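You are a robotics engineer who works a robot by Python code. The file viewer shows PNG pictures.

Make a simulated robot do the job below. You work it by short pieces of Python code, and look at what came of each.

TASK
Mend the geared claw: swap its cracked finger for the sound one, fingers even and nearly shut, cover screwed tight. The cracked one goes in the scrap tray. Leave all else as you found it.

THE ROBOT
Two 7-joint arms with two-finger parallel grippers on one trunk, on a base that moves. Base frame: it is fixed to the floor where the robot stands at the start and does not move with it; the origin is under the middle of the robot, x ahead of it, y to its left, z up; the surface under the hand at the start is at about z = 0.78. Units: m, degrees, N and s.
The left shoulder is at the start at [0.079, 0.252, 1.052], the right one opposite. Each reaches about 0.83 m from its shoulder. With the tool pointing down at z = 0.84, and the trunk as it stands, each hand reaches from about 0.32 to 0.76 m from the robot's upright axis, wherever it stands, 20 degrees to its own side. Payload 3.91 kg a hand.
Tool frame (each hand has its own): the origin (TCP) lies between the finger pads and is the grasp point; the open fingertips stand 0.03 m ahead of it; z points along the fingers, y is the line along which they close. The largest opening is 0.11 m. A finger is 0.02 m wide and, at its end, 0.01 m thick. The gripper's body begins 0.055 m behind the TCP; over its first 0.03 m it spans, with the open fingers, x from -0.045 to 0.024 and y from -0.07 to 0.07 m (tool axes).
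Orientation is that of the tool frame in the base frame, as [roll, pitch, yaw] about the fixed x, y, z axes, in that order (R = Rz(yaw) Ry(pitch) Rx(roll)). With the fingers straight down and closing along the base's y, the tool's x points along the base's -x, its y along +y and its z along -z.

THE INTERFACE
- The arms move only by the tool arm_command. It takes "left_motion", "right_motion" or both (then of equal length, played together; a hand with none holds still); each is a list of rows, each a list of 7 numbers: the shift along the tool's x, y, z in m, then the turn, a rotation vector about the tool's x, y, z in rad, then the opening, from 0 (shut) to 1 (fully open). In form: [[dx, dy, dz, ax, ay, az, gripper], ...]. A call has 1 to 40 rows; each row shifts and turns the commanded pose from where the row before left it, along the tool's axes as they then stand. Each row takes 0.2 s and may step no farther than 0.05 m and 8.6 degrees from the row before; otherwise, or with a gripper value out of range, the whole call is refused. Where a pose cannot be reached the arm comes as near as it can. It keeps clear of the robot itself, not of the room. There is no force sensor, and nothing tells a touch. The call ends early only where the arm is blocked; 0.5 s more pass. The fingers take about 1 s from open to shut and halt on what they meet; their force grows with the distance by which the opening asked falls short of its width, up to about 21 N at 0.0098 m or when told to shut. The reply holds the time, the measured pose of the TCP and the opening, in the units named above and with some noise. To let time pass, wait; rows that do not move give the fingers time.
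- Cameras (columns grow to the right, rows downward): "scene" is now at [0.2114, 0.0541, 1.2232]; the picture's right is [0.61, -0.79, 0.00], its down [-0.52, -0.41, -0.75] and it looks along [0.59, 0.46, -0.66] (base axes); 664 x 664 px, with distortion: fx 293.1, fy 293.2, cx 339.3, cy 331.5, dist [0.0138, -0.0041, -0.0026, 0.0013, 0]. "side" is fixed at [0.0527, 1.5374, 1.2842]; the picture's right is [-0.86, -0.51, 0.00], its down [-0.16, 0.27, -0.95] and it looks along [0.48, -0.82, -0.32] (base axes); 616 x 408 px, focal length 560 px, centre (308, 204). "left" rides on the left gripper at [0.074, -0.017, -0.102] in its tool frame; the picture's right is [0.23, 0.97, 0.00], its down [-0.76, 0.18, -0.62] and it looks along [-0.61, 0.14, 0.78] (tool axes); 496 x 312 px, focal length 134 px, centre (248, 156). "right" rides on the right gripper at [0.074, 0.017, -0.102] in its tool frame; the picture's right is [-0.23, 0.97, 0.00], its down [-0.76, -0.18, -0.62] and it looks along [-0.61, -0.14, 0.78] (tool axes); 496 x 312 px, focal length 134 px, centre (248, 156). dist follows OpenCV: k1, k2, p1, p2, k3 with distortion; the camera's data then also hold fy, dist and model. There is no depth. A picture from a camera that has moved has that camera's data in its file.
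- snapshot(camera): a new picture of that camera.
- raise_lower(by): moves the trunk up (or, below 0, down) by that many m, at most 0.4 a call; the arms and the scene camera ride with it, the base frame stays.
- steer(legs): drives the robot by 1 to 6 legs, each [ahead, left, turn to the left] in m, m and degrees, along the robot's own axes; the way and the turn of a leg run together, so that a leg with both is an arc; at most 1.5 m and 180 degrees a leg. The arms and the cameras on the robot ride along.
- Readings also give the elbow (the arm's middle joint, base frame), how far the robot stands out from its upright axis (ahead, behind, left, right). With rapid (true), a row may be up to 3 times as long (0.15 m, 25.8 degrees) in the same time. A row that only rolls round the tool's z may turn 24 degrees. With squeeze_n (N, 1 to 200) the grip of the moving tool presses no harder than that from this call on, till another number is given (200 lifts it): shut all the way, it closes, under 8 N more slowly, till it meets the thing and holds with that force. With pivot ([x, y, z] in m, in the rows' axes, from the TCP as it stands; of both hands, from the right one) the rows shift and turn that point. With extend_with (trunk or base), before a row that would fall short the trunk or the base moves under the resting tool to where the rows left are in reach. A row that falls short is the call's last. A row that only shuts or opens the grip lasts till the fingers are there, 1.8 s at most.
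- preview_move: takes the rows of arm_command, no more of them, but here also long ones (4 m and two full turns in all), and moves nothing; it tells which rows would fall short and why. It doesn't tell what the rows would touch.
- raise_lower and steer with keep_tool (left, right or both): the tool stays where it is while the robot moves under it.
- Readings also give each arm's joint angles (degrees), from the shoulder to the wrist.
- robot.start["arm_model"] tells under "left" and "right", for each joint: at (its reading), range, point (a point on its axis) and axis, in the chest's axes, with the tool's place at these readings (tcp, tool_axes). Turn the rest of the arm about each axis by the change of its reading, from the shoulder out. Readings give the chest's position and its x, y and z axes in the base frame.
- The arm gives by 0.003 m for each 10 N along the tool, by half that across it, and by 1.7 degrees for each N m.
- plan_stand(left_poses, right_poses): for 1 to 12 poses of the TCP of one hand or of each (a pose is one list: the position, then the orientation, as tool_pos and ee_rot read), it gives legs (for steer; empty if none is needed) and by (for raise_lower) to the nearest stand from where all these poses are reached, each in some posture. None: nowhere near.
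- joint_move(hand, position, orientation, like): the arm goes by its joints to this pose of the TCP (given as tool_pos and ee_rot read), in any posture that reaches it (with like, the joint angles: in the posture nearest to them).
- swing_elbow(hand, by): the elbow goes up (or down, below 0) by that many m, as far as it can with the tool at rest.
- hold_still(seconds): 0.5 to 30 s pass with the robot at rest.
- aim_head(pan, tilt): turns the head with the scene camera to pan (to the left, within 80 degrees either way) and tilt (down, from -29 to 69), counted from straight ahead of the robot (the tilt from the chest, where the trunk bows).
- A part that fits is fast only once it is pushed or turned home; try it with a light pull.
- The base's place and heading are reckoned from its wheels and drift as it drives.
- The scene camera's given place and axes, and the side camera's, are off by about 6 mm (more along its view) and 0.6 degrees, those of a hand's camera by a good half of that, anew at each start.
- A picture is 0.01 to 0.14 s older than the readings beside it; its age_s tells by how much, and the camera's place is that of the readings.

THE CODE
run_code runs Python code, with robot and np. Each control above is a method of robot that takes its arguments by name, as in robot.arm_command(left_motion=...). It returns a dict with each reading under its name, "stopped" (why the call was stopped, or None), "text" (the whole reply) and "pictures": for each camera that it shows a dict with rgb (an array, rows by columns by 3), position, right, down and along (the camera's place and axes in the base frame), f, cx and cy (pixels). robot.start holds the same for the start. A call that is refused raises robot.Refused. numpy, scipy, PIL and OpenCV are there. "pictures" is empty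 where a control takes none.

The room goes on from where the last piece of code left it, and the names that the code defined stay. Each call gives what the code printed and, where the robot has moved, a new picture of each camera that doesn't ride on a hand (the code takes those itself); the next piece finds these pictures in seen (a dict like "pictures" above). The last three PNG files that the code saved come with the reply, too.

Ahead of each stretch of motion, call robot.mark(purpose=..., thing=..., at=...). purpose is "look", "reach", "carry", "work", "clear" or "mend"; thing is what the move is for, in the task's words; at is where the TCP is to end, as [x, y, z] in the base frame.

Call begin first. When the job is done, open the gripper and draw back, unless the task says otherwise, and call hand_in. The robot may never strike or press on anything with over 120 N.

Request:
begin()

```text
The code runs in /workdir/runs/start0.
time: 0.0
left_tool_pos: [0.3415, 0.4913, 0.9856]
left_ee_rot: [179.9, 0.0, -179.9]
left_gripper_width: 0.11
left_joint angles: [-9.8, 84.0, 69.3, 119.2, 99.5, -115.2, 26.2]
left_elbow: [0.0811, 0.5861, 1.0406]
right_tool_pos: [0.4264, 0.0754, 1.0204]
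right_ee_rot: [180.0, 0.0, -180.0]
right_gripper_width: 0.1098
right_joint angles: [125.3, -3.8, -64.7, 87.9, 91.7, -115.2, 92.6]
right_elbow: [0.4062, -0.2019, 1.0771]
trunk travel left (down, up): [-0.314, 0.2]
robot x, y, heading: [-0.0004, -0.0029, -0.1]
stands out: [0.486, 0.313, 0.651, 0.313]
chest position: [0.0615, 0.0004, 1.0629]
chest axes: [[0.8401, 0.0, -0.5425], [0.0, 1.0, 0.0], [0.5425, 0.0, 0.8401]]
head pan, tilt: [37.7, 41.5]
at 0 s; pictures: scene, side
```

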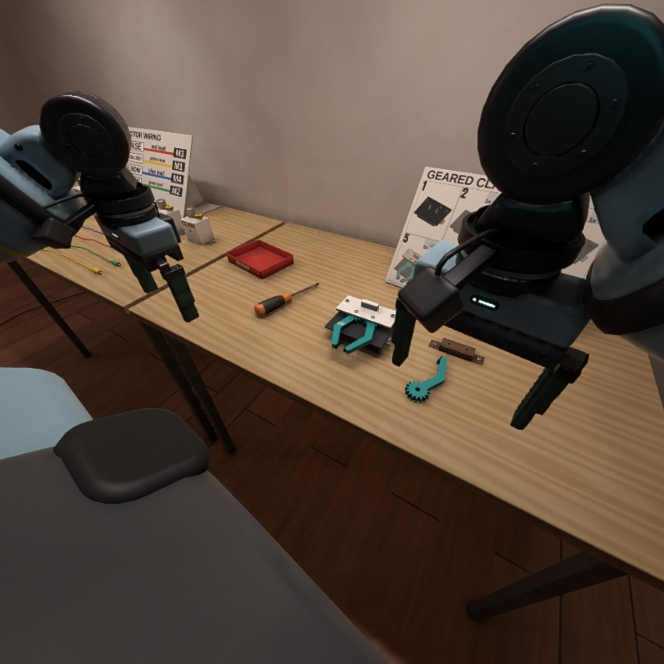

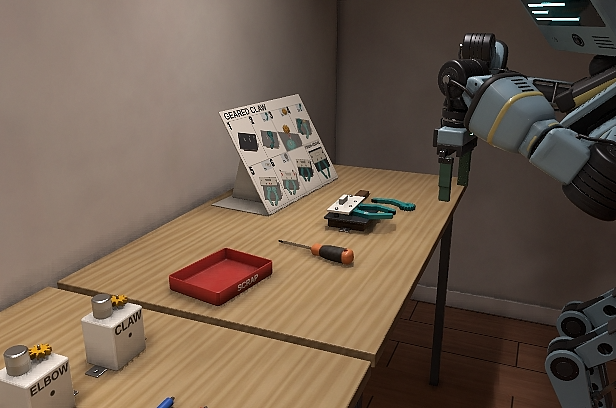

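```python
from PIL import Image
import cv2, json
print(robot.start.keys())
P=robot.start['pictures']
for k,v in P.items():
    print(k,{a:(b if a!='rgb' else b.shape) for a,b in v.items()})
def crop(pic,box,s,name):
    im=Image.fromarray(pic['rgb'] if isinstance(pic,dict) else pic).crop(box)
    im=im.resize((im.width*s,im.height*s),Image.LANCZOS); im.save(name)
crop(P['scene'],(300,270,500,420),5,'a.png')
crop(P['side'],(200,80,440,280),4,'b.png')
r=robot.snapshot(camera='right')
print(r.keys())
crop(r['pictures']['right'],(0,0,496,312),2,'c.png')
print(robot.start['arm_model'])
```

```text
dict_keys(['stopped', 'text', 'time', 'left_tool_pos', 'left_ee_rot', 'left_gripper_width', 'left_joint angles', 'left_elbow', 'right_tool_pos', 'right_ee_rot', 'right_gripper_width', 'right_joint angles', 'right_elbow', 'trunk travel left (down, up)', 'robot x, y, heading', 'stands out', 'chest position', 'chest axes', 'head pan, tilt', 'pictures', 'arm_model'])
scene {'position': array([0.2114, 0.0541, 1.2232]), 'right': array([ 0.6117, -0.7911,  0.    ]), 'down': array([-0.5242, -0.4054, -0.7489]), 'along': array([ 0.5924,  0.4581, -0.6627]), 'f': 293.1, 'cx': 339.3, 'cy': 331.5, 'fy': 293.2, 'dist': array([ 0.0138, -0.0041, -0.0026,  0.0013,  0.    ]), 'model': 'radial', 'age_s': 0.024, 'rgb': (664, 664, 3)}
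right {'position': array([0.3515, 0.0935, 1.1221]), 'right': array([ 0.228 ,  0.9737, -0.0013]), 'down': array([ 0.7622, -0.1777,  0.6226]), 'along': array([ 0.6059, -0.143 , -0.7826]), 'f': 133.5, 'cx': 248.0, 'cy': 156.0, 'age_s': 0.026, 'rgb': (312, 496, 3)}
left {'position': array([0.2681, 0.4733, 1.0856]), 'right': array([-0.2265,  0.974 , -0.0013]), 'down': array([0.7616, 0.1778, 0.6232]), 'along': array([ 0.6072,  0.1401, -0.782 ]), 'f': 133.5, 'cx': 248.0, 'cy': 156.0, 'age_s': 0.053, 'rgb': (312, 496, 3)}
side {'position': array([0.0527, 1.5374, 1.2842]), 'right': array([-0.8605, -0.5095,  0.    ]), 'down': array([-0.1615,  0.2727, -0.9485]), 'along': array([ 0.4832, -0.8161, -0.3169]), 'f': 560.5, 'cx': 308.0, 'cy': 204.0, 'age_s': 0.077, 'rgb': (408, 616, 3)}
dict_keys(['stopped', 'text', 'taken', 'pictures'])
{'left': {'at': [-9.82, 83.95, 69.26, 119.2, 99.46, -115.17, 26.15], 'range': [[-66.0, 170.0], [-23.0, 147.0], [-147.0, 147.0], [2.0, 144.0], [-164.0, 164.0], [-115.0, 115.0], [-172.0, 172.0]], 'point': [[0.02, 0.182, 0.0], [0.02, 0.252, 0.0], [0.0182, 0.3513, -0.0104], [0.0292, 0.5859, -0.0089], [0.0806, 0.5741, 0.0794], [0.175, 0.4908, 0.246], [0.2048, 0.4908, 0.1998]], 'axis': [[0.0, -1.0, 0.0], [0.9854, 0.0, -0.1705], [0.018, -0.9944, 0.1038], [0.8615, -0.0373, -0.5064], [-0.4517, 0.3992, -0.7979], [-0.3704, -0.8975, -0.2393], [-0.5425, -0.0001, 0.8401]], 'slides': [False, False, False, False, False, False, False], 'tcp': [0.278, 0.4908, 0.0864], 'tool_axes': [[-0.8401, 0.0003, -0.5425], [0.0002, 1.0, 0.0002], [0.5425, 0.0001, -0.8401]]}, 'right': {'at': [125.3, -3.79, -64.73, 87.88, 91.67, -115.17, 92.6], 'range': [[-66.0, 170.0], [-23.0, 147.0], [-147.0, 147.0], [2.0, 144.0], [-164.0, 164.0], [-115.0, 115.0], [-172.0, 172.0]], 'point': [[0.02, -0.182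, 0.0], [0.02, -0.252, 0.0], [0.1013, -0.2454, 0.0576], [0.2821, -0.2029, 0.2013], [0.2808, -0.1131, 0.2512], [0.2254, 0.0758, 0.3211], [0.2553, 0.0758, 0.2749]], 'axis': [[0.0, -1.0, 0.0], [0.5779, 0.0, -0.8161], [0.8143, 0.0661, 0.5766], [-0.4996, -0.4259, 0.7544], [-0.2652, 0.9042, 0.3349], [0.8389, 0.0452, 0.5424], [0.543, 0.0, -0.8398]], 'slides': [False, False, False, False, False, False, False], 'tcp': [0.3286, 0.0758, 0.1616], 'tool_axes': [[-0.8398, 0.0002, -0.543], [0.0002, 1.0, 0.0001], [0.543, 0.0, -0.8398]]}}
at 0 s; pictures: a.png, b.png, c.png
```

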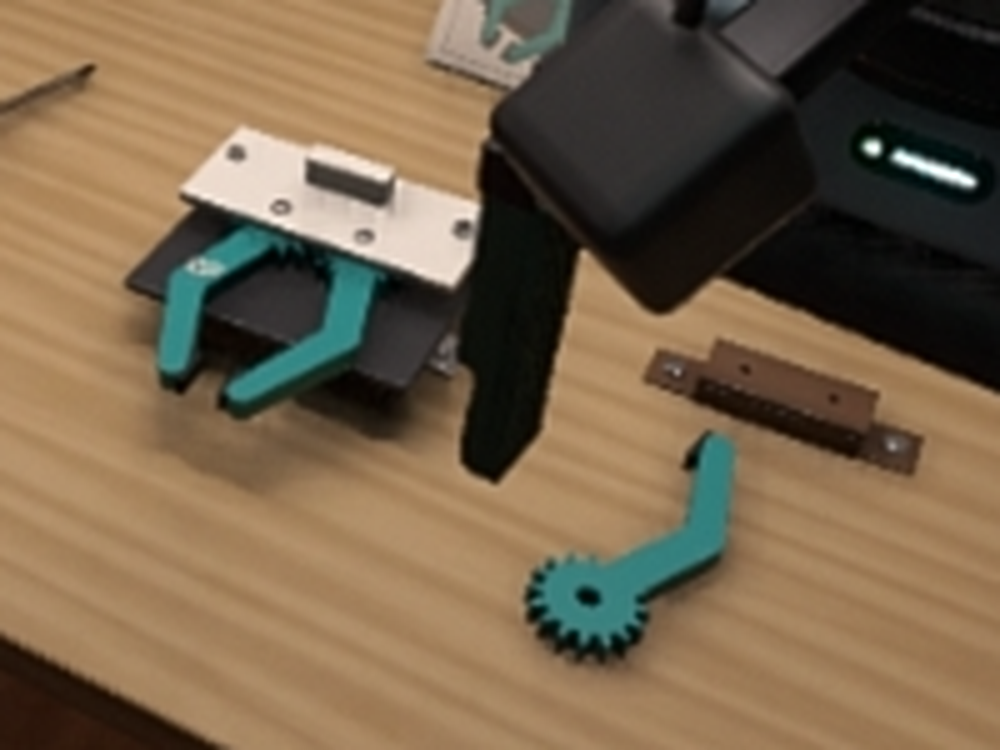

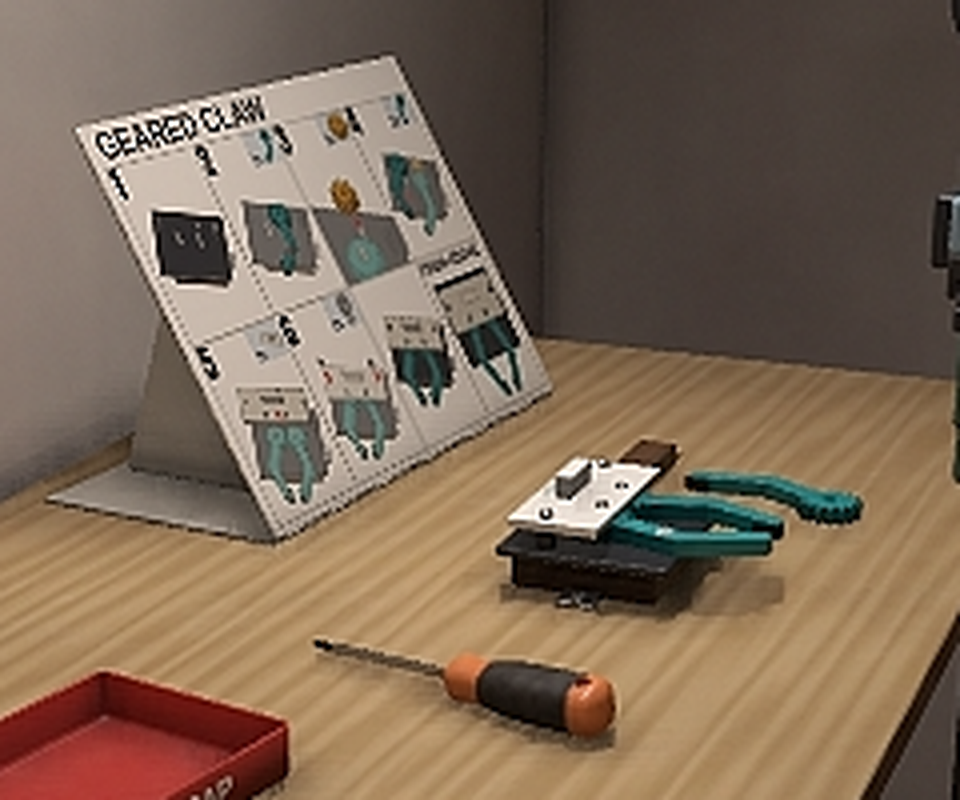

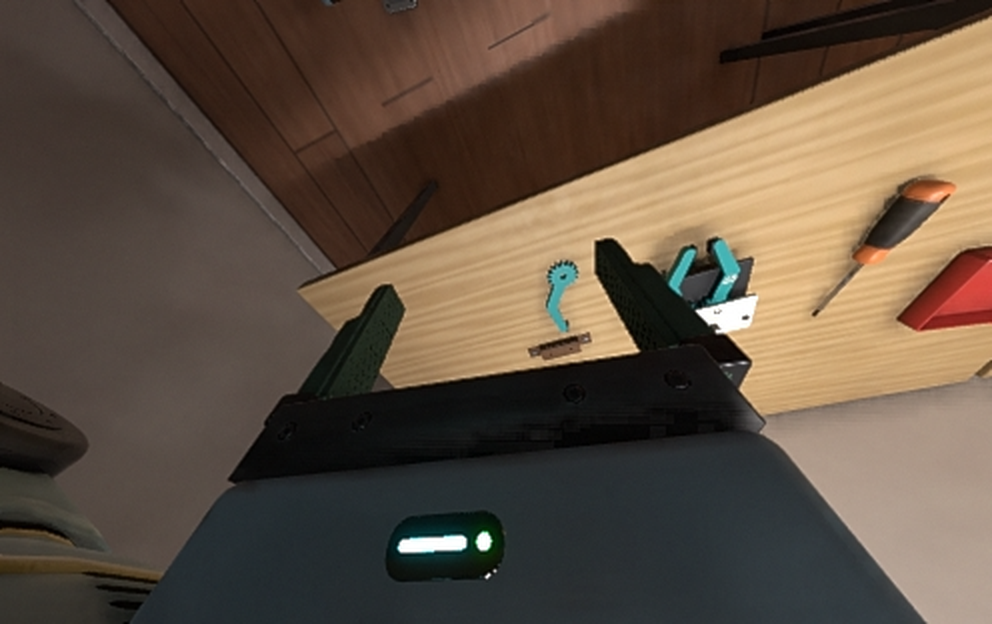

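```python
crop(P['side'],(215,88,345,220),8,'a.png')
crop(P['side'],(315,180,425,240),9,'b.png')
crop(P['scene'],(215,230,345,330),8,'c.png')
```

```text
at 0 s; pictures: a.png, b.png, c.png
```

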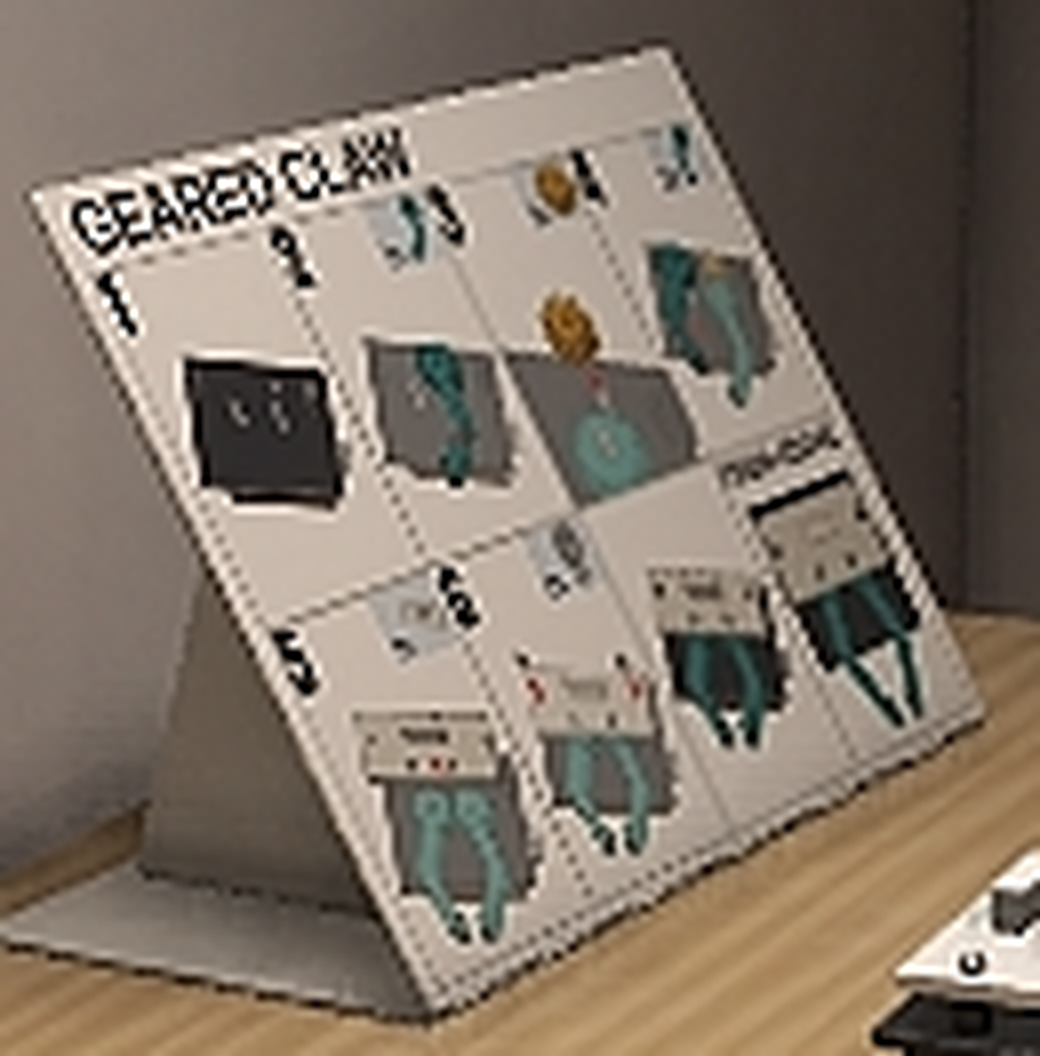

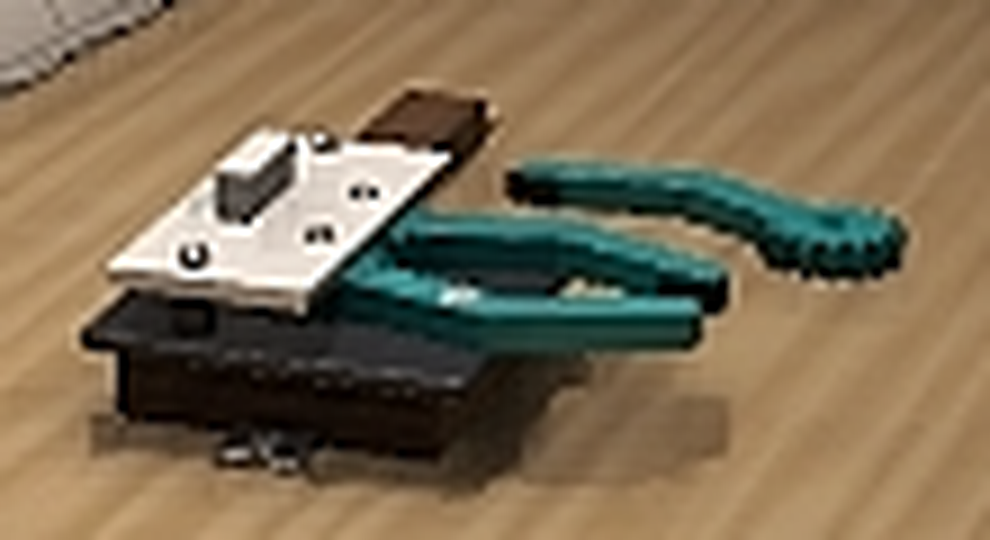

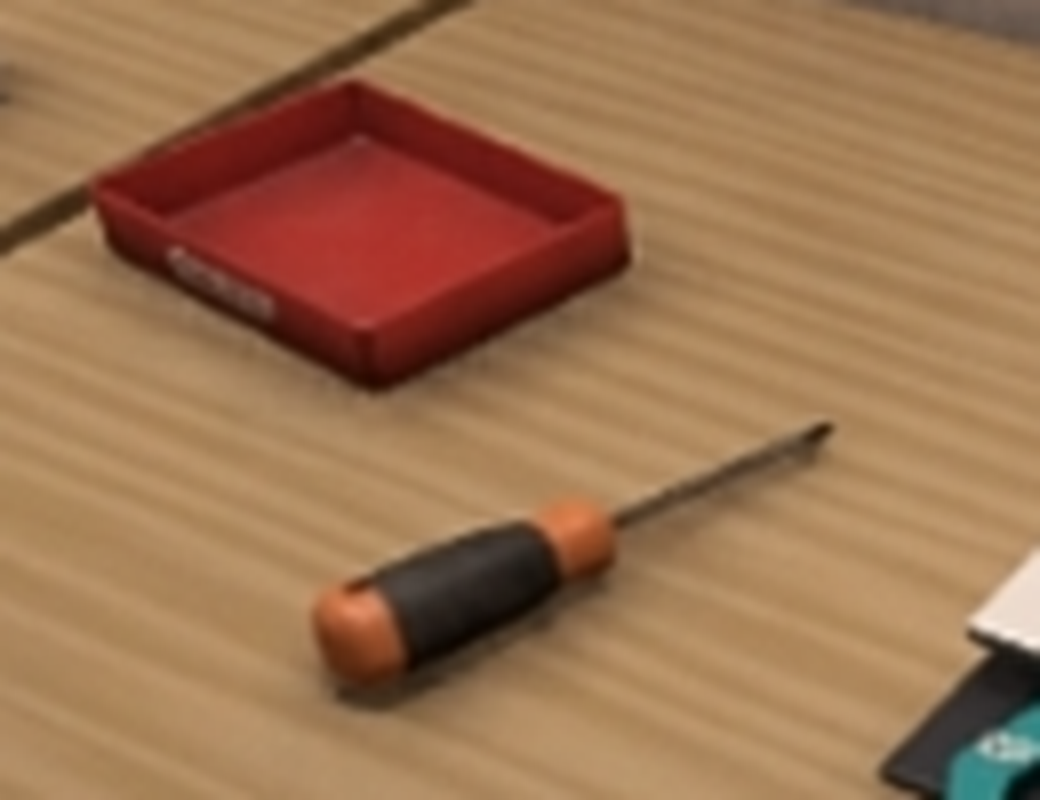

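```python
from scipy.spatial.transform import Rotation as Rot
def ray(pic,u,v):
    x=(u-pic['cx'])/pic['f']; y=(v-pic['cy'])/pic.get('fy',pic['f'])
    if 'dist' in pic and pic['dist'] is not None:
        K=np.array([[pic['f'],0,pic['cx']],[0,pic.get('fy',pic['f']),pic['cy']],[0,0,1.]])
        p=cv2.undistortPoints(np.array([[[u,v]]],float),K,np.array(pic['dist'],float))[0,0]; x,y=p
    d=x*np.array(pic['right'])+y*np.array(pic['down'])+np.array(pic['along'])
    return np.array(pic['position']),d/np.linalg.norm(d)
def onz(pic,u,v,z):
    o,d=ray(pic,u,v); return o+d*(z-o[2])/d[2]
def proj(pic,X):
    X=np.atleast_2d(np.array(X,float))-pic['position']
    c=np.stack([X@pic['right'],X@pic['down'],X@pic['along']],1)
    K=np.array([[pic['f'],0,pic['cx']],[0,pic.get('fy',pic['f']),pic['cy']],[0,0,1.]])
    d=np.array(pic['dist'],float) if pic.get('dist') is not None else np.zeros(5)
    return cv2.projectPoints(c,np.zeros(3),np.zeros(3),K,d)[0][:,0]
def tri(*obs):
    A=np.zeros((3,3));b=np.zeros(3);rs=[]
    for pic,u,v in obs:
        o,d=ray(pic,u,v);M=np.eye(3)-np.outer(d,d);A+=M;b+=M@o;rs.append((o,d))
    X=np.linalg.solve(A,b)
    return X,[round(float(np.linalg.norm(np.cross(X-o,d))),4) for o,d in rs]
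np.set_printoptions(precision=4,suppress=True)
S,D,RC=P['scene'],P['side'],P['right']
def s1(x,y): return (S,300+x/5-.5,270+y/5-.5)
def d1(x,y): return (D,315+x/9-.5,180+y/9-.5)
def r1(x,y): return (RC,x/2-.5,y/2-.5)
print('screwL',tri(s1(236,152),d1(193,256)))
print('screwR',tri(s1(463,229),d1(322,142)))
print('pinL',tri(s1(281,207),d1(319,236)))
print('pinR',tri(s1(364,236),d1(364,192)))
print('cover FL',tri(s1(181,192),d1(303,297)))
print('cover BL',tri(s1(242,128),d1(108,265)))
print('cover FR',tri(s1(455,286),d1(452,153)))
print('gear hole',tri(s1(588,597),d1(828,220)),tri(s1(588,597),r1(563,277)))
print('sd tip',tri((S,215+830/8-.5,230+428/8-.5),(D,200+315/4-.5,80+643/4-.5)),tri((S,215+830/8-.5,230+428/8-.5),r1(814,315)))
print('sd end',tri((S,215+325/8-.5,230+645/8-.5),(D,200+612/4-.5,80+710/4-.5)))
for n,p in dict(h1=(745,370),h2=(834,398),b1=(675,371),b2=(893,445)).items(): print(n,onz(*s1(*p),0.79),onz(*s1(*p),0.78))
print('tray',[onz(S,215+x/8,230+y/8,0.80) for x,y in [(90,188),(355,80),(622,195),(368,330)]])
print('edge',onz(S,130,310,.78),onz(S,400,447,.78),onz(S,660,588,.78))
print('card',onz(S,387,283,.78))
```

```text
screwL (array([0.658 , 0.377 , 0.8351]), [0.0025, 0.0025])
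screwR (array([0.6732, 0.2669, 0.8348]), [0.0031, 0.0031])
pinL (array([0.6389, 0.3382, 0.8331]), [0.0023, 0.0023])
pinR (array([0.6442, 0.2984, 0.8335]), [0.0027, 0.0027])
cover FL (array([0.6224, 0.3811, 0.8312]), [0.0021, 0.0021])
cover BL (array([0.6783, 0.3885, 0.8324]), [0.0024, 0.0024])
cover FR (array([0.6391, 0.2509, 0.8333]), [0.0024, 0.0024])
gear hole (array([0.5607, 0.1442, 0.7948]), [0.0034, 0.0034]) (array([0.5746, 0.1451, 0.7741]), [0.0031, 0.0031])
sd tip (array([0.7296, 0.5274, 0.7869]), [0.0027, 0.0027]) (array([0.7302, 0.5287, 0.7852]), [0.0018, 0.0018])
sd end (array([0.5274, 0.5503, 0.801 ]), [0.0002, 0.0002])
h1 [0.7099 0.1463 0.79  ] [0.7214 0.1484 0.78  ]
h2 [0.7162 0.1105 0.79  ] [0.7278 0.1118 0.78  ]
b1 [0.6912 0.1695 0.79  ] [0.7023 0.1721 0.78  ]
b2 [0.7041 0.0823 0.79  ] [0.7155 0.083  0.78  ]
tray [array([0.6631, 0.8465, 0.8   ]), array([0.7908, 0.8406, 0.8   ]), array([0.7857, 0.6802, 0.8   ]), array([0.6572, 0.6791, 0.8   ])]
edge [0.3531 0.8183 0.78  ] [0.4484 0.1165 0.78  ] [ 0.4799 -0.1988  0.78  ]
card [0.8511 0.3801 0.78  ]
at 0 s; pictures: none, as the robot has not moved
```

```python
from scipy.optimize import least_squares
AM=robot.start['arm_model']
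def fkc(h,q):
    m=AM[h];R=np.eye(3);t=np.zeros(3);pts=[]
    for i in range(7):
        a=np.array(m['axis'][i]);a=a/np.linalg.norm(a);p=np.array(m['point'][i])
        pts.append(R@p+t)
        Ri=Rot.from_rotvec(a*np.radians(q[i]-m['at'][i])).as_matrix()
        t=R@(p-Ri@p)+t;R=R@Ri
    U,_,Vt=np.linalg.svd(np.array(m['tool_axes']).T)
    return R@np.array(m['tcp'])+t,R@(U@Vt),np.array(pts)
def chest_of(r): return np.array(r['chest position']),np.array(r['chest axes']).T
def fk(h,q,ch):
    p,R,pts=fkc(h,q);return ch[0]+ch[1]@p,ch[1]@R,ch[0]+pts@ch[1].T
def ik(h,p,R,ch,q0,w=2e-5,margin=1.0):
    rg=np.array(AM[h]['range']);lo=rg[:,0]+margin;hi=rg[:,1]-margin
    q0=np.clip(q0,lo+1e-3,hi-1e-3)
    def f(q):
        pp,RR,_=fk(h,q,ch)
        return np.r_[pp-p,0.2*Rot.from_matrix(RR@R.T).as_rotvec(),w*(q-q0)]
    s=least_squares(f,q0,bounds=(lo,hi),x_scale=50)
    return s.x,np.linalg.norm(s.fun[:6])
def Rz(d): return Rot.from_euler('z',d,degrees=True).as_matrix()
def Ry(d): return Rot.from_euler('y',d,degrees=True).as_matrix()
def Rx(d): return Rot.from_euler('x',d,degrees=True).as_matrix()
RD=np.diag([-1.,1,-1])
def down(yaw): return Rz(yaw)@RD
def eul(R): return Rot.from_matrix(R).as_euler('xyz',degrees=True)
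def Rof(e): return Rot.from_euler('xyz',e,degrees=True).as_matrix()
ch0=chest_of(robot.start)
for h in('left','right'): print(fk(h,robot.start[h+'_joint angles'],ch0)[0])
# robot-relative checks with claw 0.49 ahead
d=0.49
for dz in(0,0.08):
  ch=(ch0[0]+[0,0,dz],ch0[1])
  print('dz',dz)
  for n,h,p,R in [('scrL','right',(d+.012,.056,1.01),down(0)),('scrR','right',(d+.012,-.056,1.01),down(0)),('block','right',(d+.03,-.2,.98),down(0)),
     ('sd','left',(d-.03,.23,.80),down(-14)),('tray','left',(d+.11,.42,.83),down(0)),('spare','left',(d-.09,-.17,.80),down(-90)),('cover','left',(d,0,.85),down(90)),
     ('ho_l','left',(d-.05,.08,1.0),np.array([[0,0,1],[-1,0,0],[0,-1,0]]).T),('ho_r','right',(d-.05,.08,1.05),down(0))]:
    q,e=ik(h,np.array(p),R,ch,np.array(robot.start[h+'_joint angles']))
    print(n,q.round(0),round(e,4),fk(h,q,ch)[2][3])
for u,v in[(547,367),(549,325),(615,220),(520,20)]:
    o,dd=ray(D,u,v);print([o+dd*(y-o[1])/dd[1] for y in(0.0,0.12)])
```

```text
[0.342  0.491  0.9851]
[0.425  0.0762 1.0206]
dz 0
scrL [ 126.   -2.  -67.   75.   87. -113.   77.] 0.0 [ 0.4089 -0.2139  1.0829]
scrR [ 125.   17.  -66.   92.   93. -114.   76.] 0.0 [ 0.4046 -0.3203  1.0739]
block [ 119.   37.  -64.   99.   91. -114.   61.] 0.0 [ 0.3595 -0.432   1.0448]
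sd [-49. 130.  68. 117.  88. -74.  52.] 0.0 [0.314  0.4881 1.0757]
tray [-48. 129.  69.  73. 100. -78.  20.] 0.0 [0.3063 0.4953 1.0779]
spare [-65. 146.  83. 125.  74. -50.   4.] 0.2094 [0.3676 0.4138 1.0087]
cover [-60. 146.  90. 113.  85. -72. 170.] 0.089 [0.3706 0.4137 1.037 ]
ho_l [-65. 120.  94. 123. 163. -27. 101.] 0.0209 [0.2688 0.5258 1.0279]
ho_r [ 131.   -4.  -66.   81.   95. -114.   88.] 0.0 [ 0.4026 -0.1986  1.1125]
dz 0.08
scrL [ 119.    1.  -73.   80.   83. -106.   78.] 0.0 [ 0.4112 -0.227   1.117 ]
scrR [ 115.   18.  -69.   96.   85. -109.   76.] 0.0 [ 0.4015 -0.3302  1.1003]
block [ 110.   40.  -67.  103.   84. -107.   60.] 0.0 [ 0.3487 -0.442   1.0844]
sd [-59. 133.  67. 112.  79. -68.  53.] 0.0 [0.3234 0.4786 1.1118]
tray [-57. 131.  68.  70.  98. -70.  19.] 0.0 [0.3165 0.4865 1.1223]
spare [-65. 146.  74. 123.  68. -43.   5.] 0.2216 [0.3665 0.4146 1.084 ]
cover [-65. 146.  83. 112.  78. -65. 170.] 0.093 [0.3676 0.4138 1.0887]
ho_l [-65. 121.  83. 121. 163. -25.  92.] 0.0404 [0.2743 0.5213 1.1016]
ho_r [ 121.   -3.  -69.   88.   87. -111.   90.] 0.0 [ 0.4095 -0.2077  1.1324]
[array([0.1644, 0.    , 0.329 ]), array([0.1557, 0.12  , 0.4036])]
[array([0.1761, 0.    , 0.4627]), array([0.1664, 0.12  , 0.5268])]
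[array([0.063 , 0.    , 0.7979]), array([0.0622, 0.12  , 0.8358])]
[array([0.3477, 0.    , 1.2765]), array([0.3247, 0.12  , 1.2771])]
at 0 s; pictures: none, as the robot has not moved
```

```python
qn=np.array([100,30,-60,95,90,-100,60.])
def hor(az):  # tool z horizontal toward azimuth az, tool x up
    z=np.array([np.cos(np.radians(az)),np.sin(np.radians(az)),0]);x=np.array([0,0,1.]);return np.c_[x,np.cross(z,x),z]
for d,s in((0.49,0.0),(0.47,0.03)):
  ch=ch0
  print(d,s)
  for n,h,p,R in [('sd','left',(d-.03,.23,.80),down(-14)),('tray','left',(d+.11,.42,.83),down(0)),('spare+','left',(d-.09,-.17,.81),down(150)),('spare-','left',(d-.09,-.17,.81),down(-30)),('crack','left',(d-.04,.03,.85),down(-30)),('crack2','left',(d-.04,.03,.85),down(150)),('cover','left',(d,0,.86),down(90)),('cover-','left',(d,0,.86),down(-90)),
     ('ho_l90','left',(d-.03,.08,.95),hor(-90)),('ho_l60','left',(d-.03,.08,.95),hor(-60)),('ho_r','right',(d-.03,.08,1.0),down(0))]:
    p=np.array(p)+[0,s,0]
    best=None
    for j7 in(-120,0,120):
        q0=qn.copy();q0[6]=j7
        q,e=ik(h,p,R,ch,q0)
        if best is None or e<best[1]-1e-3: best=(q,e)
    q,e=best
    print(n,q.round(0),round(e,4),fk(h,q,ch)[2][3])
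```

```text
0.49 0.0
sd [  77.   41.  -44.  117.   64. -114.   43.] 0.0 [0.2797 0.4537 0.8771]
tray [ 149.   42. -146.   73.  -57.   63. -166.] 0.0 [0.3212 0.4619 1.1457]
spare+ [ 106.  -15.  -82.   79.   71.  -99. -119.] 0.0 [0.3788 0.1358 0.9639]
spare- [  89.  -20.  -65.   79.   48. -114.   52.] 0.0 [0.3373 0.1128 0.8935]
crack [  98.   14.  -64.  106.   70. -114.   52.] 0.0 [0.3821 0.308  0.9244]
crack2 [ 106.   17.  -73.  106.   77. -105. -125.] 0.0 [0.393  0.324  0.9653]
cover [ 100.    7.  -62.   93.   67. -114.  165.] 0.0 [0.3912 0.2693 0.9359]
cover- [ 100.    7.  -62.   93.   67. -114.  -15.] 0.0 [0.3912 0.2692 0.9359]
ho_l90 [ 120.   56. -105.  115.   16.   33. -119.] 0.0 [0.2882 0.5119 1.035 ]
ho_l60 [  65.   53.  -46.  134.   45.  -17. -164.] 0.0 [0.2138 0.504  0.8788]
ho_r [ 169.   -8. -123.   82.  -34.   69. -116.] 0.0 [ 0.3158 -0.1791  1.2756]
0.47 0.03
sd [  72.   46.  -39.  121.   65. -114.   41.] 0.0 [0.2524 0.4773 0.8766]
tray [ 151.   47. -146.   76.  -61.   64. -167.] 0.0 [0.2992 0.486  1.1431]
spare+ [ 104.  -10.  -82.   89.   71. -101. -114.] 0.0 [0.3852 0.165  0.953 ]
spare- [  90.  -14.  -70.   89.   55. -114.   59.] 0.0 [0.3515 0.1473 0.8909]
crack [  97.   20.  -64.  114.   73. -114.   54.] 0.0 [0.3739 0.3401 0.9232]
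crack2 [ 104.   23.  -72.  114.   78. -106. -123.] 0.0 [0.3828 0.3543 0.9596]
cover [ 100.   13.  -63.  102.   70. -114.  169.] 0.0 [0.3868 0.3038 0.9343]
cover- [ 100.   13.  -63.  102.   70. -114.  -11.] 0.0 [0.3868 0.3038 0.9343]
ho_l90 [ 119.   63. -104.  119.   11.   35. -116.] 0.0 [0.2564 0.5344 1.0314]
ho_l60 [  62.   61.  -45.  138.   46.  -11. -162.] 0.0 [0.1844 0.5347 0.9081]
ho_r [ 169.  -12. -120.   80.  -34.   70. -112.] 0.0 [ 0.3112 -0.1581  1.2726]
at 0 s; pictures: none, as the robot has not moved
```

```python
feet=[onz(S,228,452,0),onz(S,474,612,0),onz(S,213,445,0)]
print(feet)
st=np.array([0.183,0.227])
print([np.linalg.norm(f[:2]-st) for f in feet])
assert min(np.linalg.norm(f[:2]-st) for f in feet)>0.42
robot.mark(purpose='reach',thing='geared claw and screwdriver',at=[0.46,0.76,0.986])
r=robot.steer(legs=[[0.198,0.2175,7.5]])
print(r['text'])
r=robot.aim_head(pan=8,tilt=52)
print(r['text'])
```

```text
[array([0.3933, 0.7997, 0.    ]), array([ 0.5411, -0.2022,  0.    ]), array([0.3727, 0.878 , 0.    ])]
[np.float64(0.6100862218726032), np.float64(0.5589707814363306), np.float64(0.6780527586803909)]
time: 2.9
left_tool_pos: [0.4635, 0.7669, 0.985]
left_ee_rot: [180.0, -0.1, -172.8]
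left_gripper_width: 0.11
left_joint angles: [-9.8, 84.0, 69.3, 119.2, 99.5, -115.2, 26.2]
left_elbow: [0.193, 0.8285, 1.0395]
right_tool_pos: [0.5986, 0.3665, 1.0203]
right_ee_rot: [-180.0, -0.1, -172.7]
right_gripper_width: 0.1098
right_joint angles: [125.3, -3.8, -64.7, 87.9, 91.7, -115.2, 92.6]
right_elbow: [0.6169, 0.0869, 1.0792]
trunk travel left (down, up): [-0.314, 0.2]
robot x, y, heading: [0.1868, 0.2378, 7.4]
stands out: [0.486, 0.313, 0.651, 0.312]
chest position: [0.2466, 0.2433, 1.0624]
chest axes: [[0.833, 0.1074, -0.5427], [-0.1281, 0.9918, -0.0003], [0.5382, 0.0697, 0.8399]]
head pan, tilt: [37.7, 41.5]
time: 4.2
left_tool_pos: [0.4634, 0.7669, 0.9853]
left_ee_rot: [180.0, 0.0, -172.5]
left_gripper_width: 0.11
left_joint angles: [-9.8, 83.9, 69.3, 119.2, 99.5, -115.2, 26.2]
left_elbow: [0.193, 0.8285, 1.0395]
right_tool_pos: [0.5986, 0.3664, 1.0205]
right_ee_rot: [-180.0, -0.1, -172.7]
right_gripper_width: 0.1098
right_joint angles: [125.3, -3.8, -64.7, 87.9, 91.7, -115.2, 92.6]
right_elbow: [0.6169, 0.0869, 1.0792]
trunk travel left (down, up): [-0.314, 0.2]
robot x, y, heading: [0.187, 0.2381, 7.4]
stands out: [0.486, 0.313, 0.651, 0.313]
chest position: [0.2465, 0.2432, 1.0624]
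chest axes: [[0.8331, 0.1076, -0.5425], [-0.1281, 0.9918, 0.0], [0.538, 0.0695, 0.8401]]
head pan, tilt: [8.0, 52.0]
at 4 s; pictures: scene, side
```

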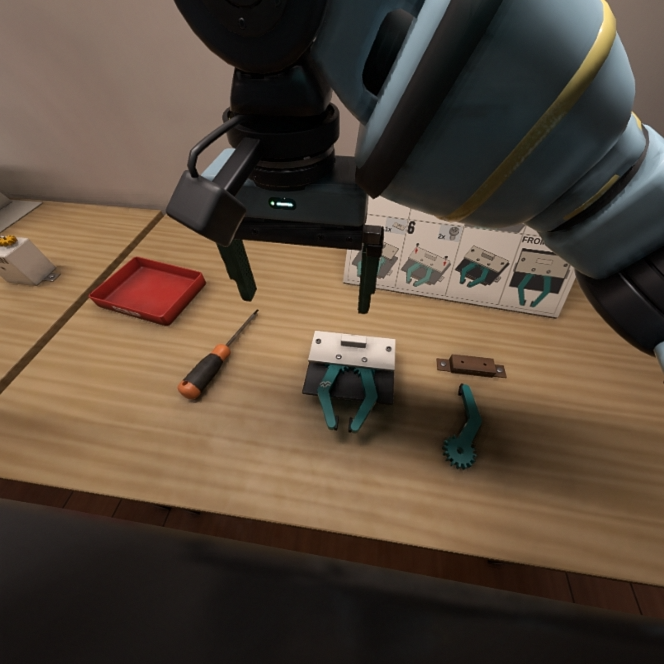

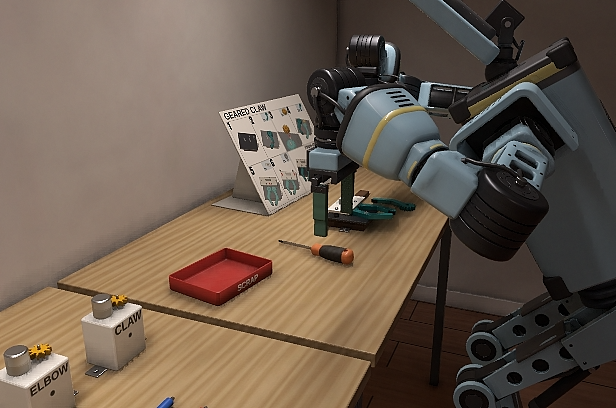

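```python
def snap(cam,n=6):
    ps=[robot.snapshot(camera=cam)['pictures'][cam] for i in range(n)]
    p=dict(ps[-1]);p['img']=np.mean([q['rgb'].astype(float) for q in ps],0);p['rgb']=np.clip(p['img']+.5,0,255).astype(np.uint8)
    for k in('position','right','down','along'): p[k]=np.mean([q[k] for q in ps],0)
    p['sd']=np.std([q['position'] for q in ps],0)
    return p
def show(pic,box,s,name,gamma=1.0,pts=None,grid=None):
    from PIL import ImageDraw
    a=(255*(np.clip(pic.get('img',pic['rgb']),0,255)/255.)**gamma).astype(np.uint8)
    im=Image.fromarray(a).crop(box);im=im.resize((im.width*s,im.height*s),Image.BICUBIC)
    d=ImageDraw.Draw(im)
    if pts is not None:
        for u,v in pts:
            x=(u+.5-box[0])*s;y=(v+.5-box[1])*s
            d.line([x-4,y,x+4,y],fill=(255,0,0));d.line([x,y-4,x,y+4],fill=(255,0,0))
    im.save(name)
S2=snap('scene',8);R2=snap('right',8);L2=snap('left',4);D2=snap('side',4)
print(S2['position'],S2['sd'],R2['position'],R2['sd'])
show(S2,(295,320,415,445),8,'a.png',0.8)
show(S2,(340,205,590,325),5,'b.png',0.8)
show(R2,(140,60,400,220),5,'c.png',0.9)
```

```text
[0.4024 0.2747 1.2078] [0. 0. 0.] [0.5222 0.3751 1.1221] [0. 0. 0.]
at 4 s; pictures: a.png, b.png, c.png
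```

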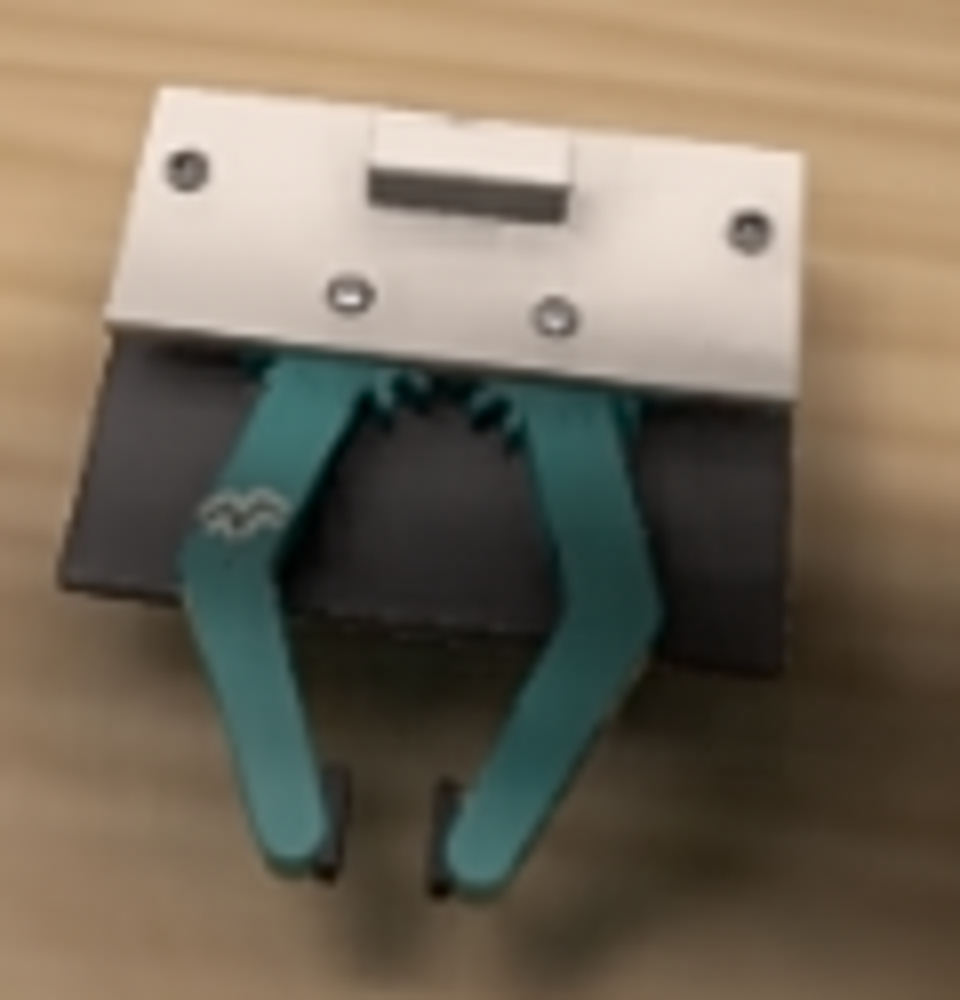

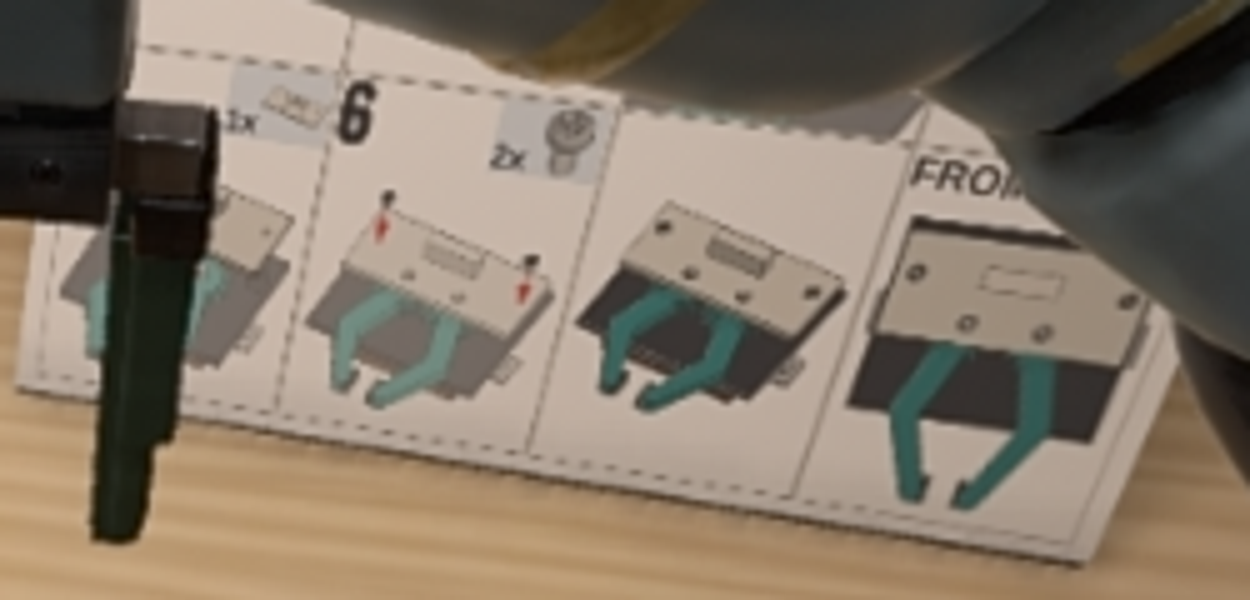

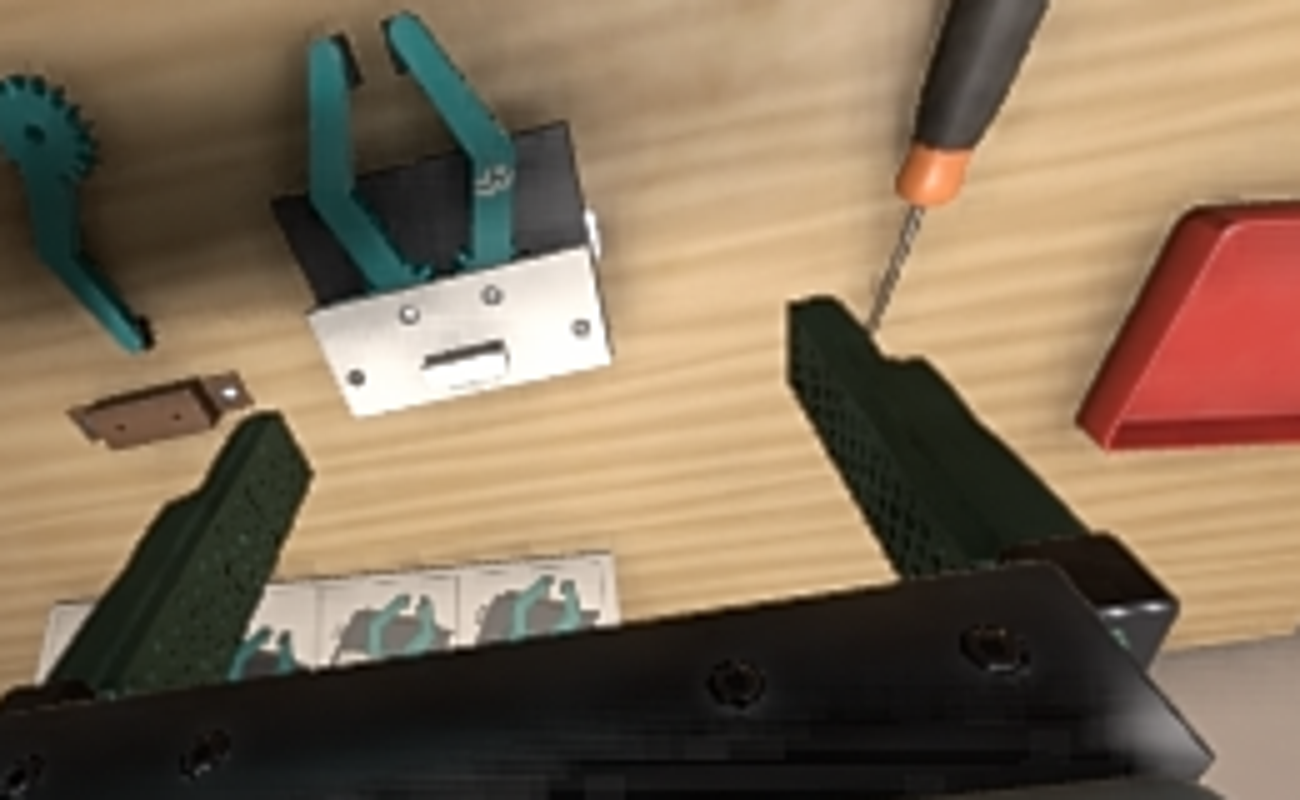

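```python
show(S2,(165,295,275,410),9,'a.png',0.8)
show(S2,(425,340,520,480),8,'b.png',0.7)
show(R2,(290,0,380,140),8,'c.png',0.9)
```

```text
at 4 s; pictures: a.png, b.png, c.png
```

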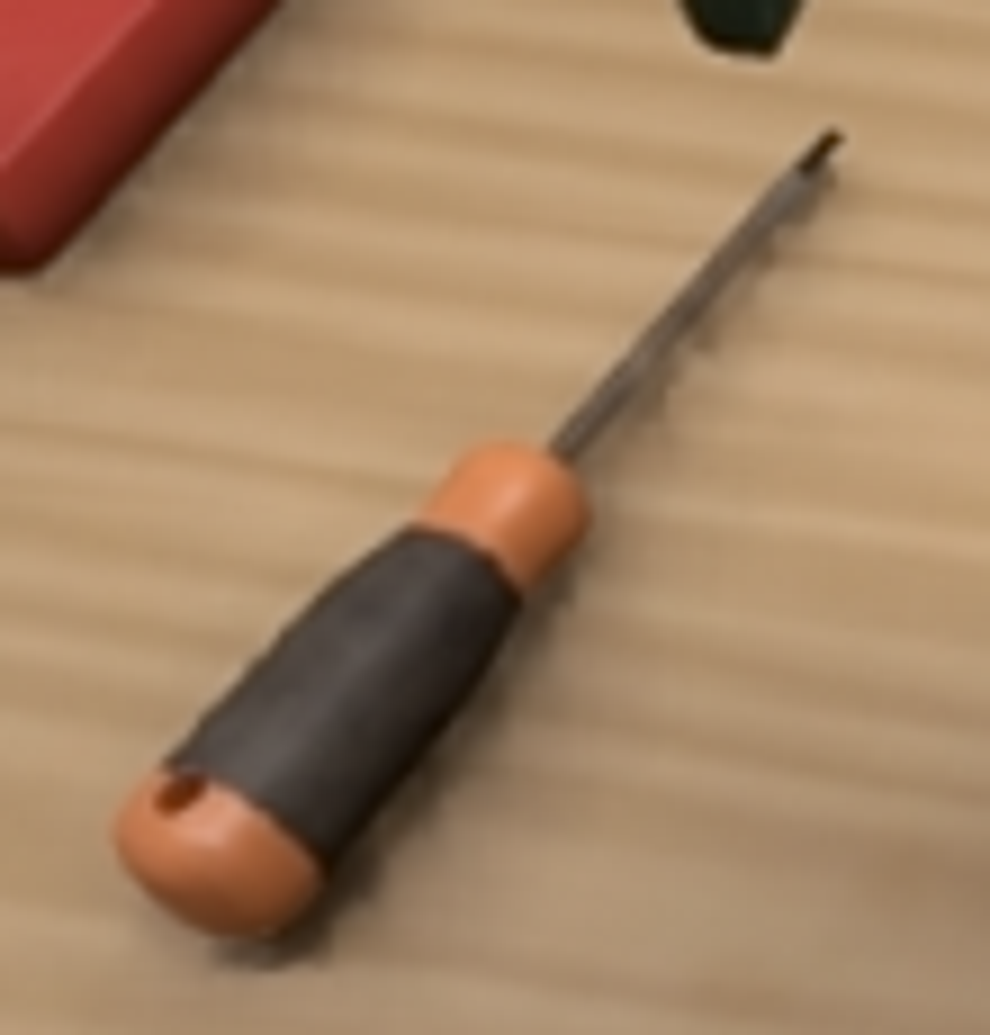

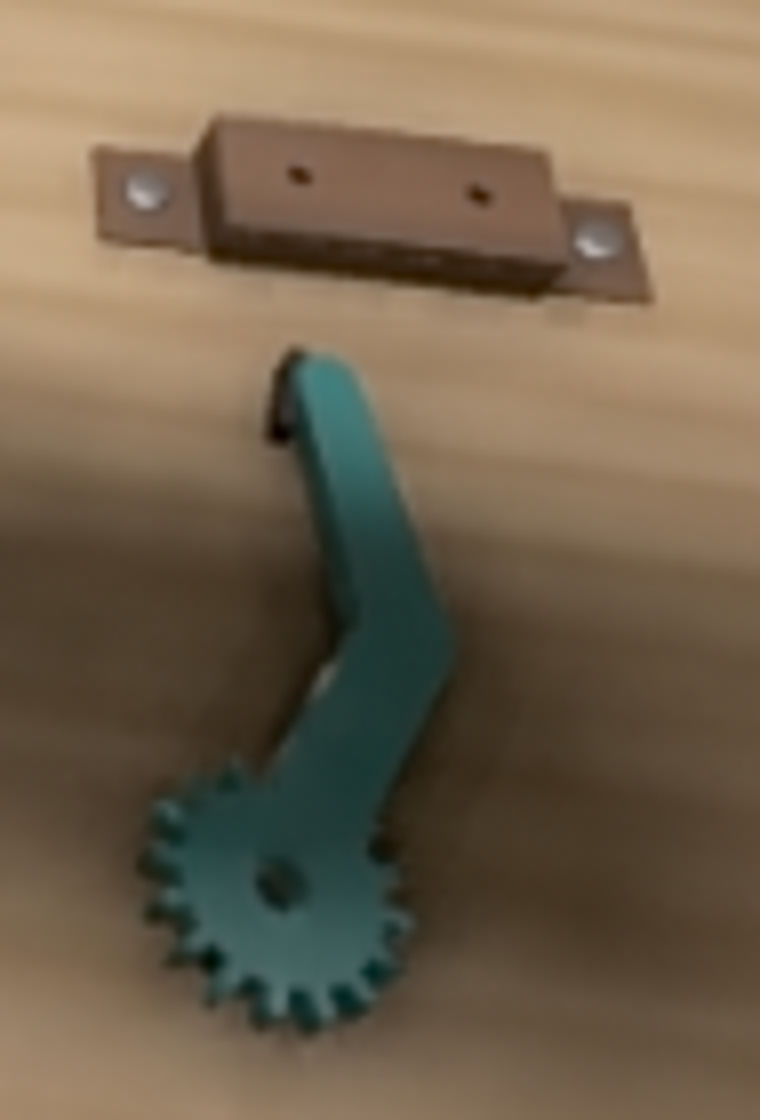

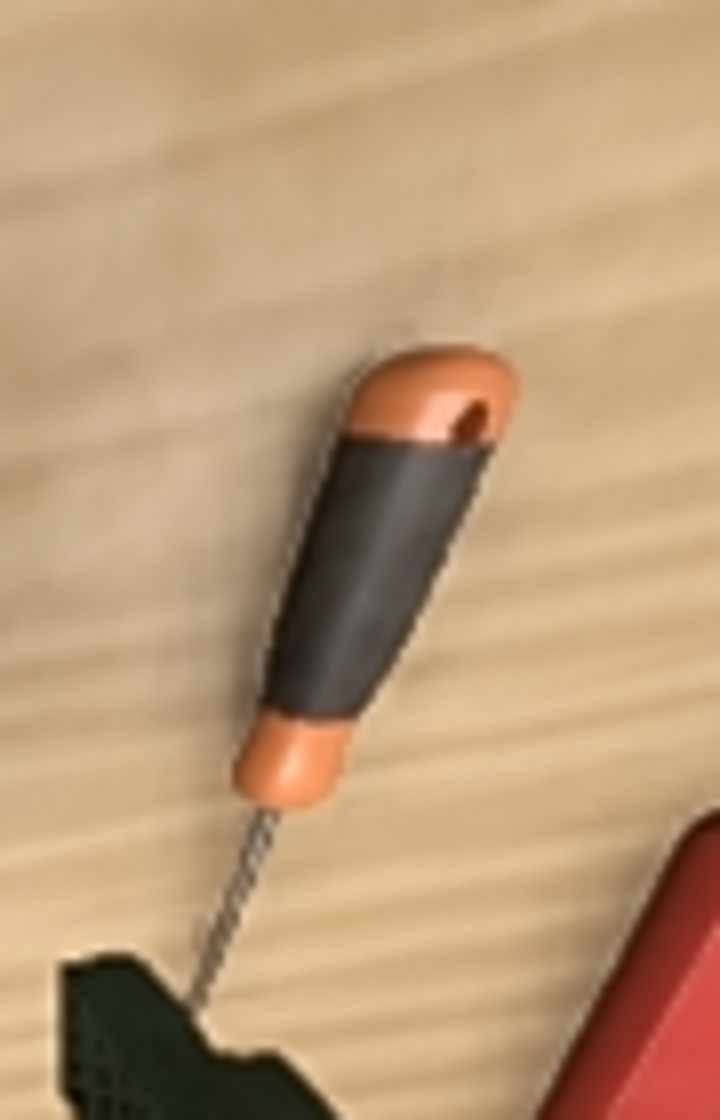

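```python
show(L2,(0,0,496,312),3,'a.png',0.9)
show(D,(270,230,362,275),12,'b.png',0.8)
show(R2,(120,55,275,150),9,'c.png',1.0)
```

```text
at 4 s; pictures: a.png, b.png, c.png
```

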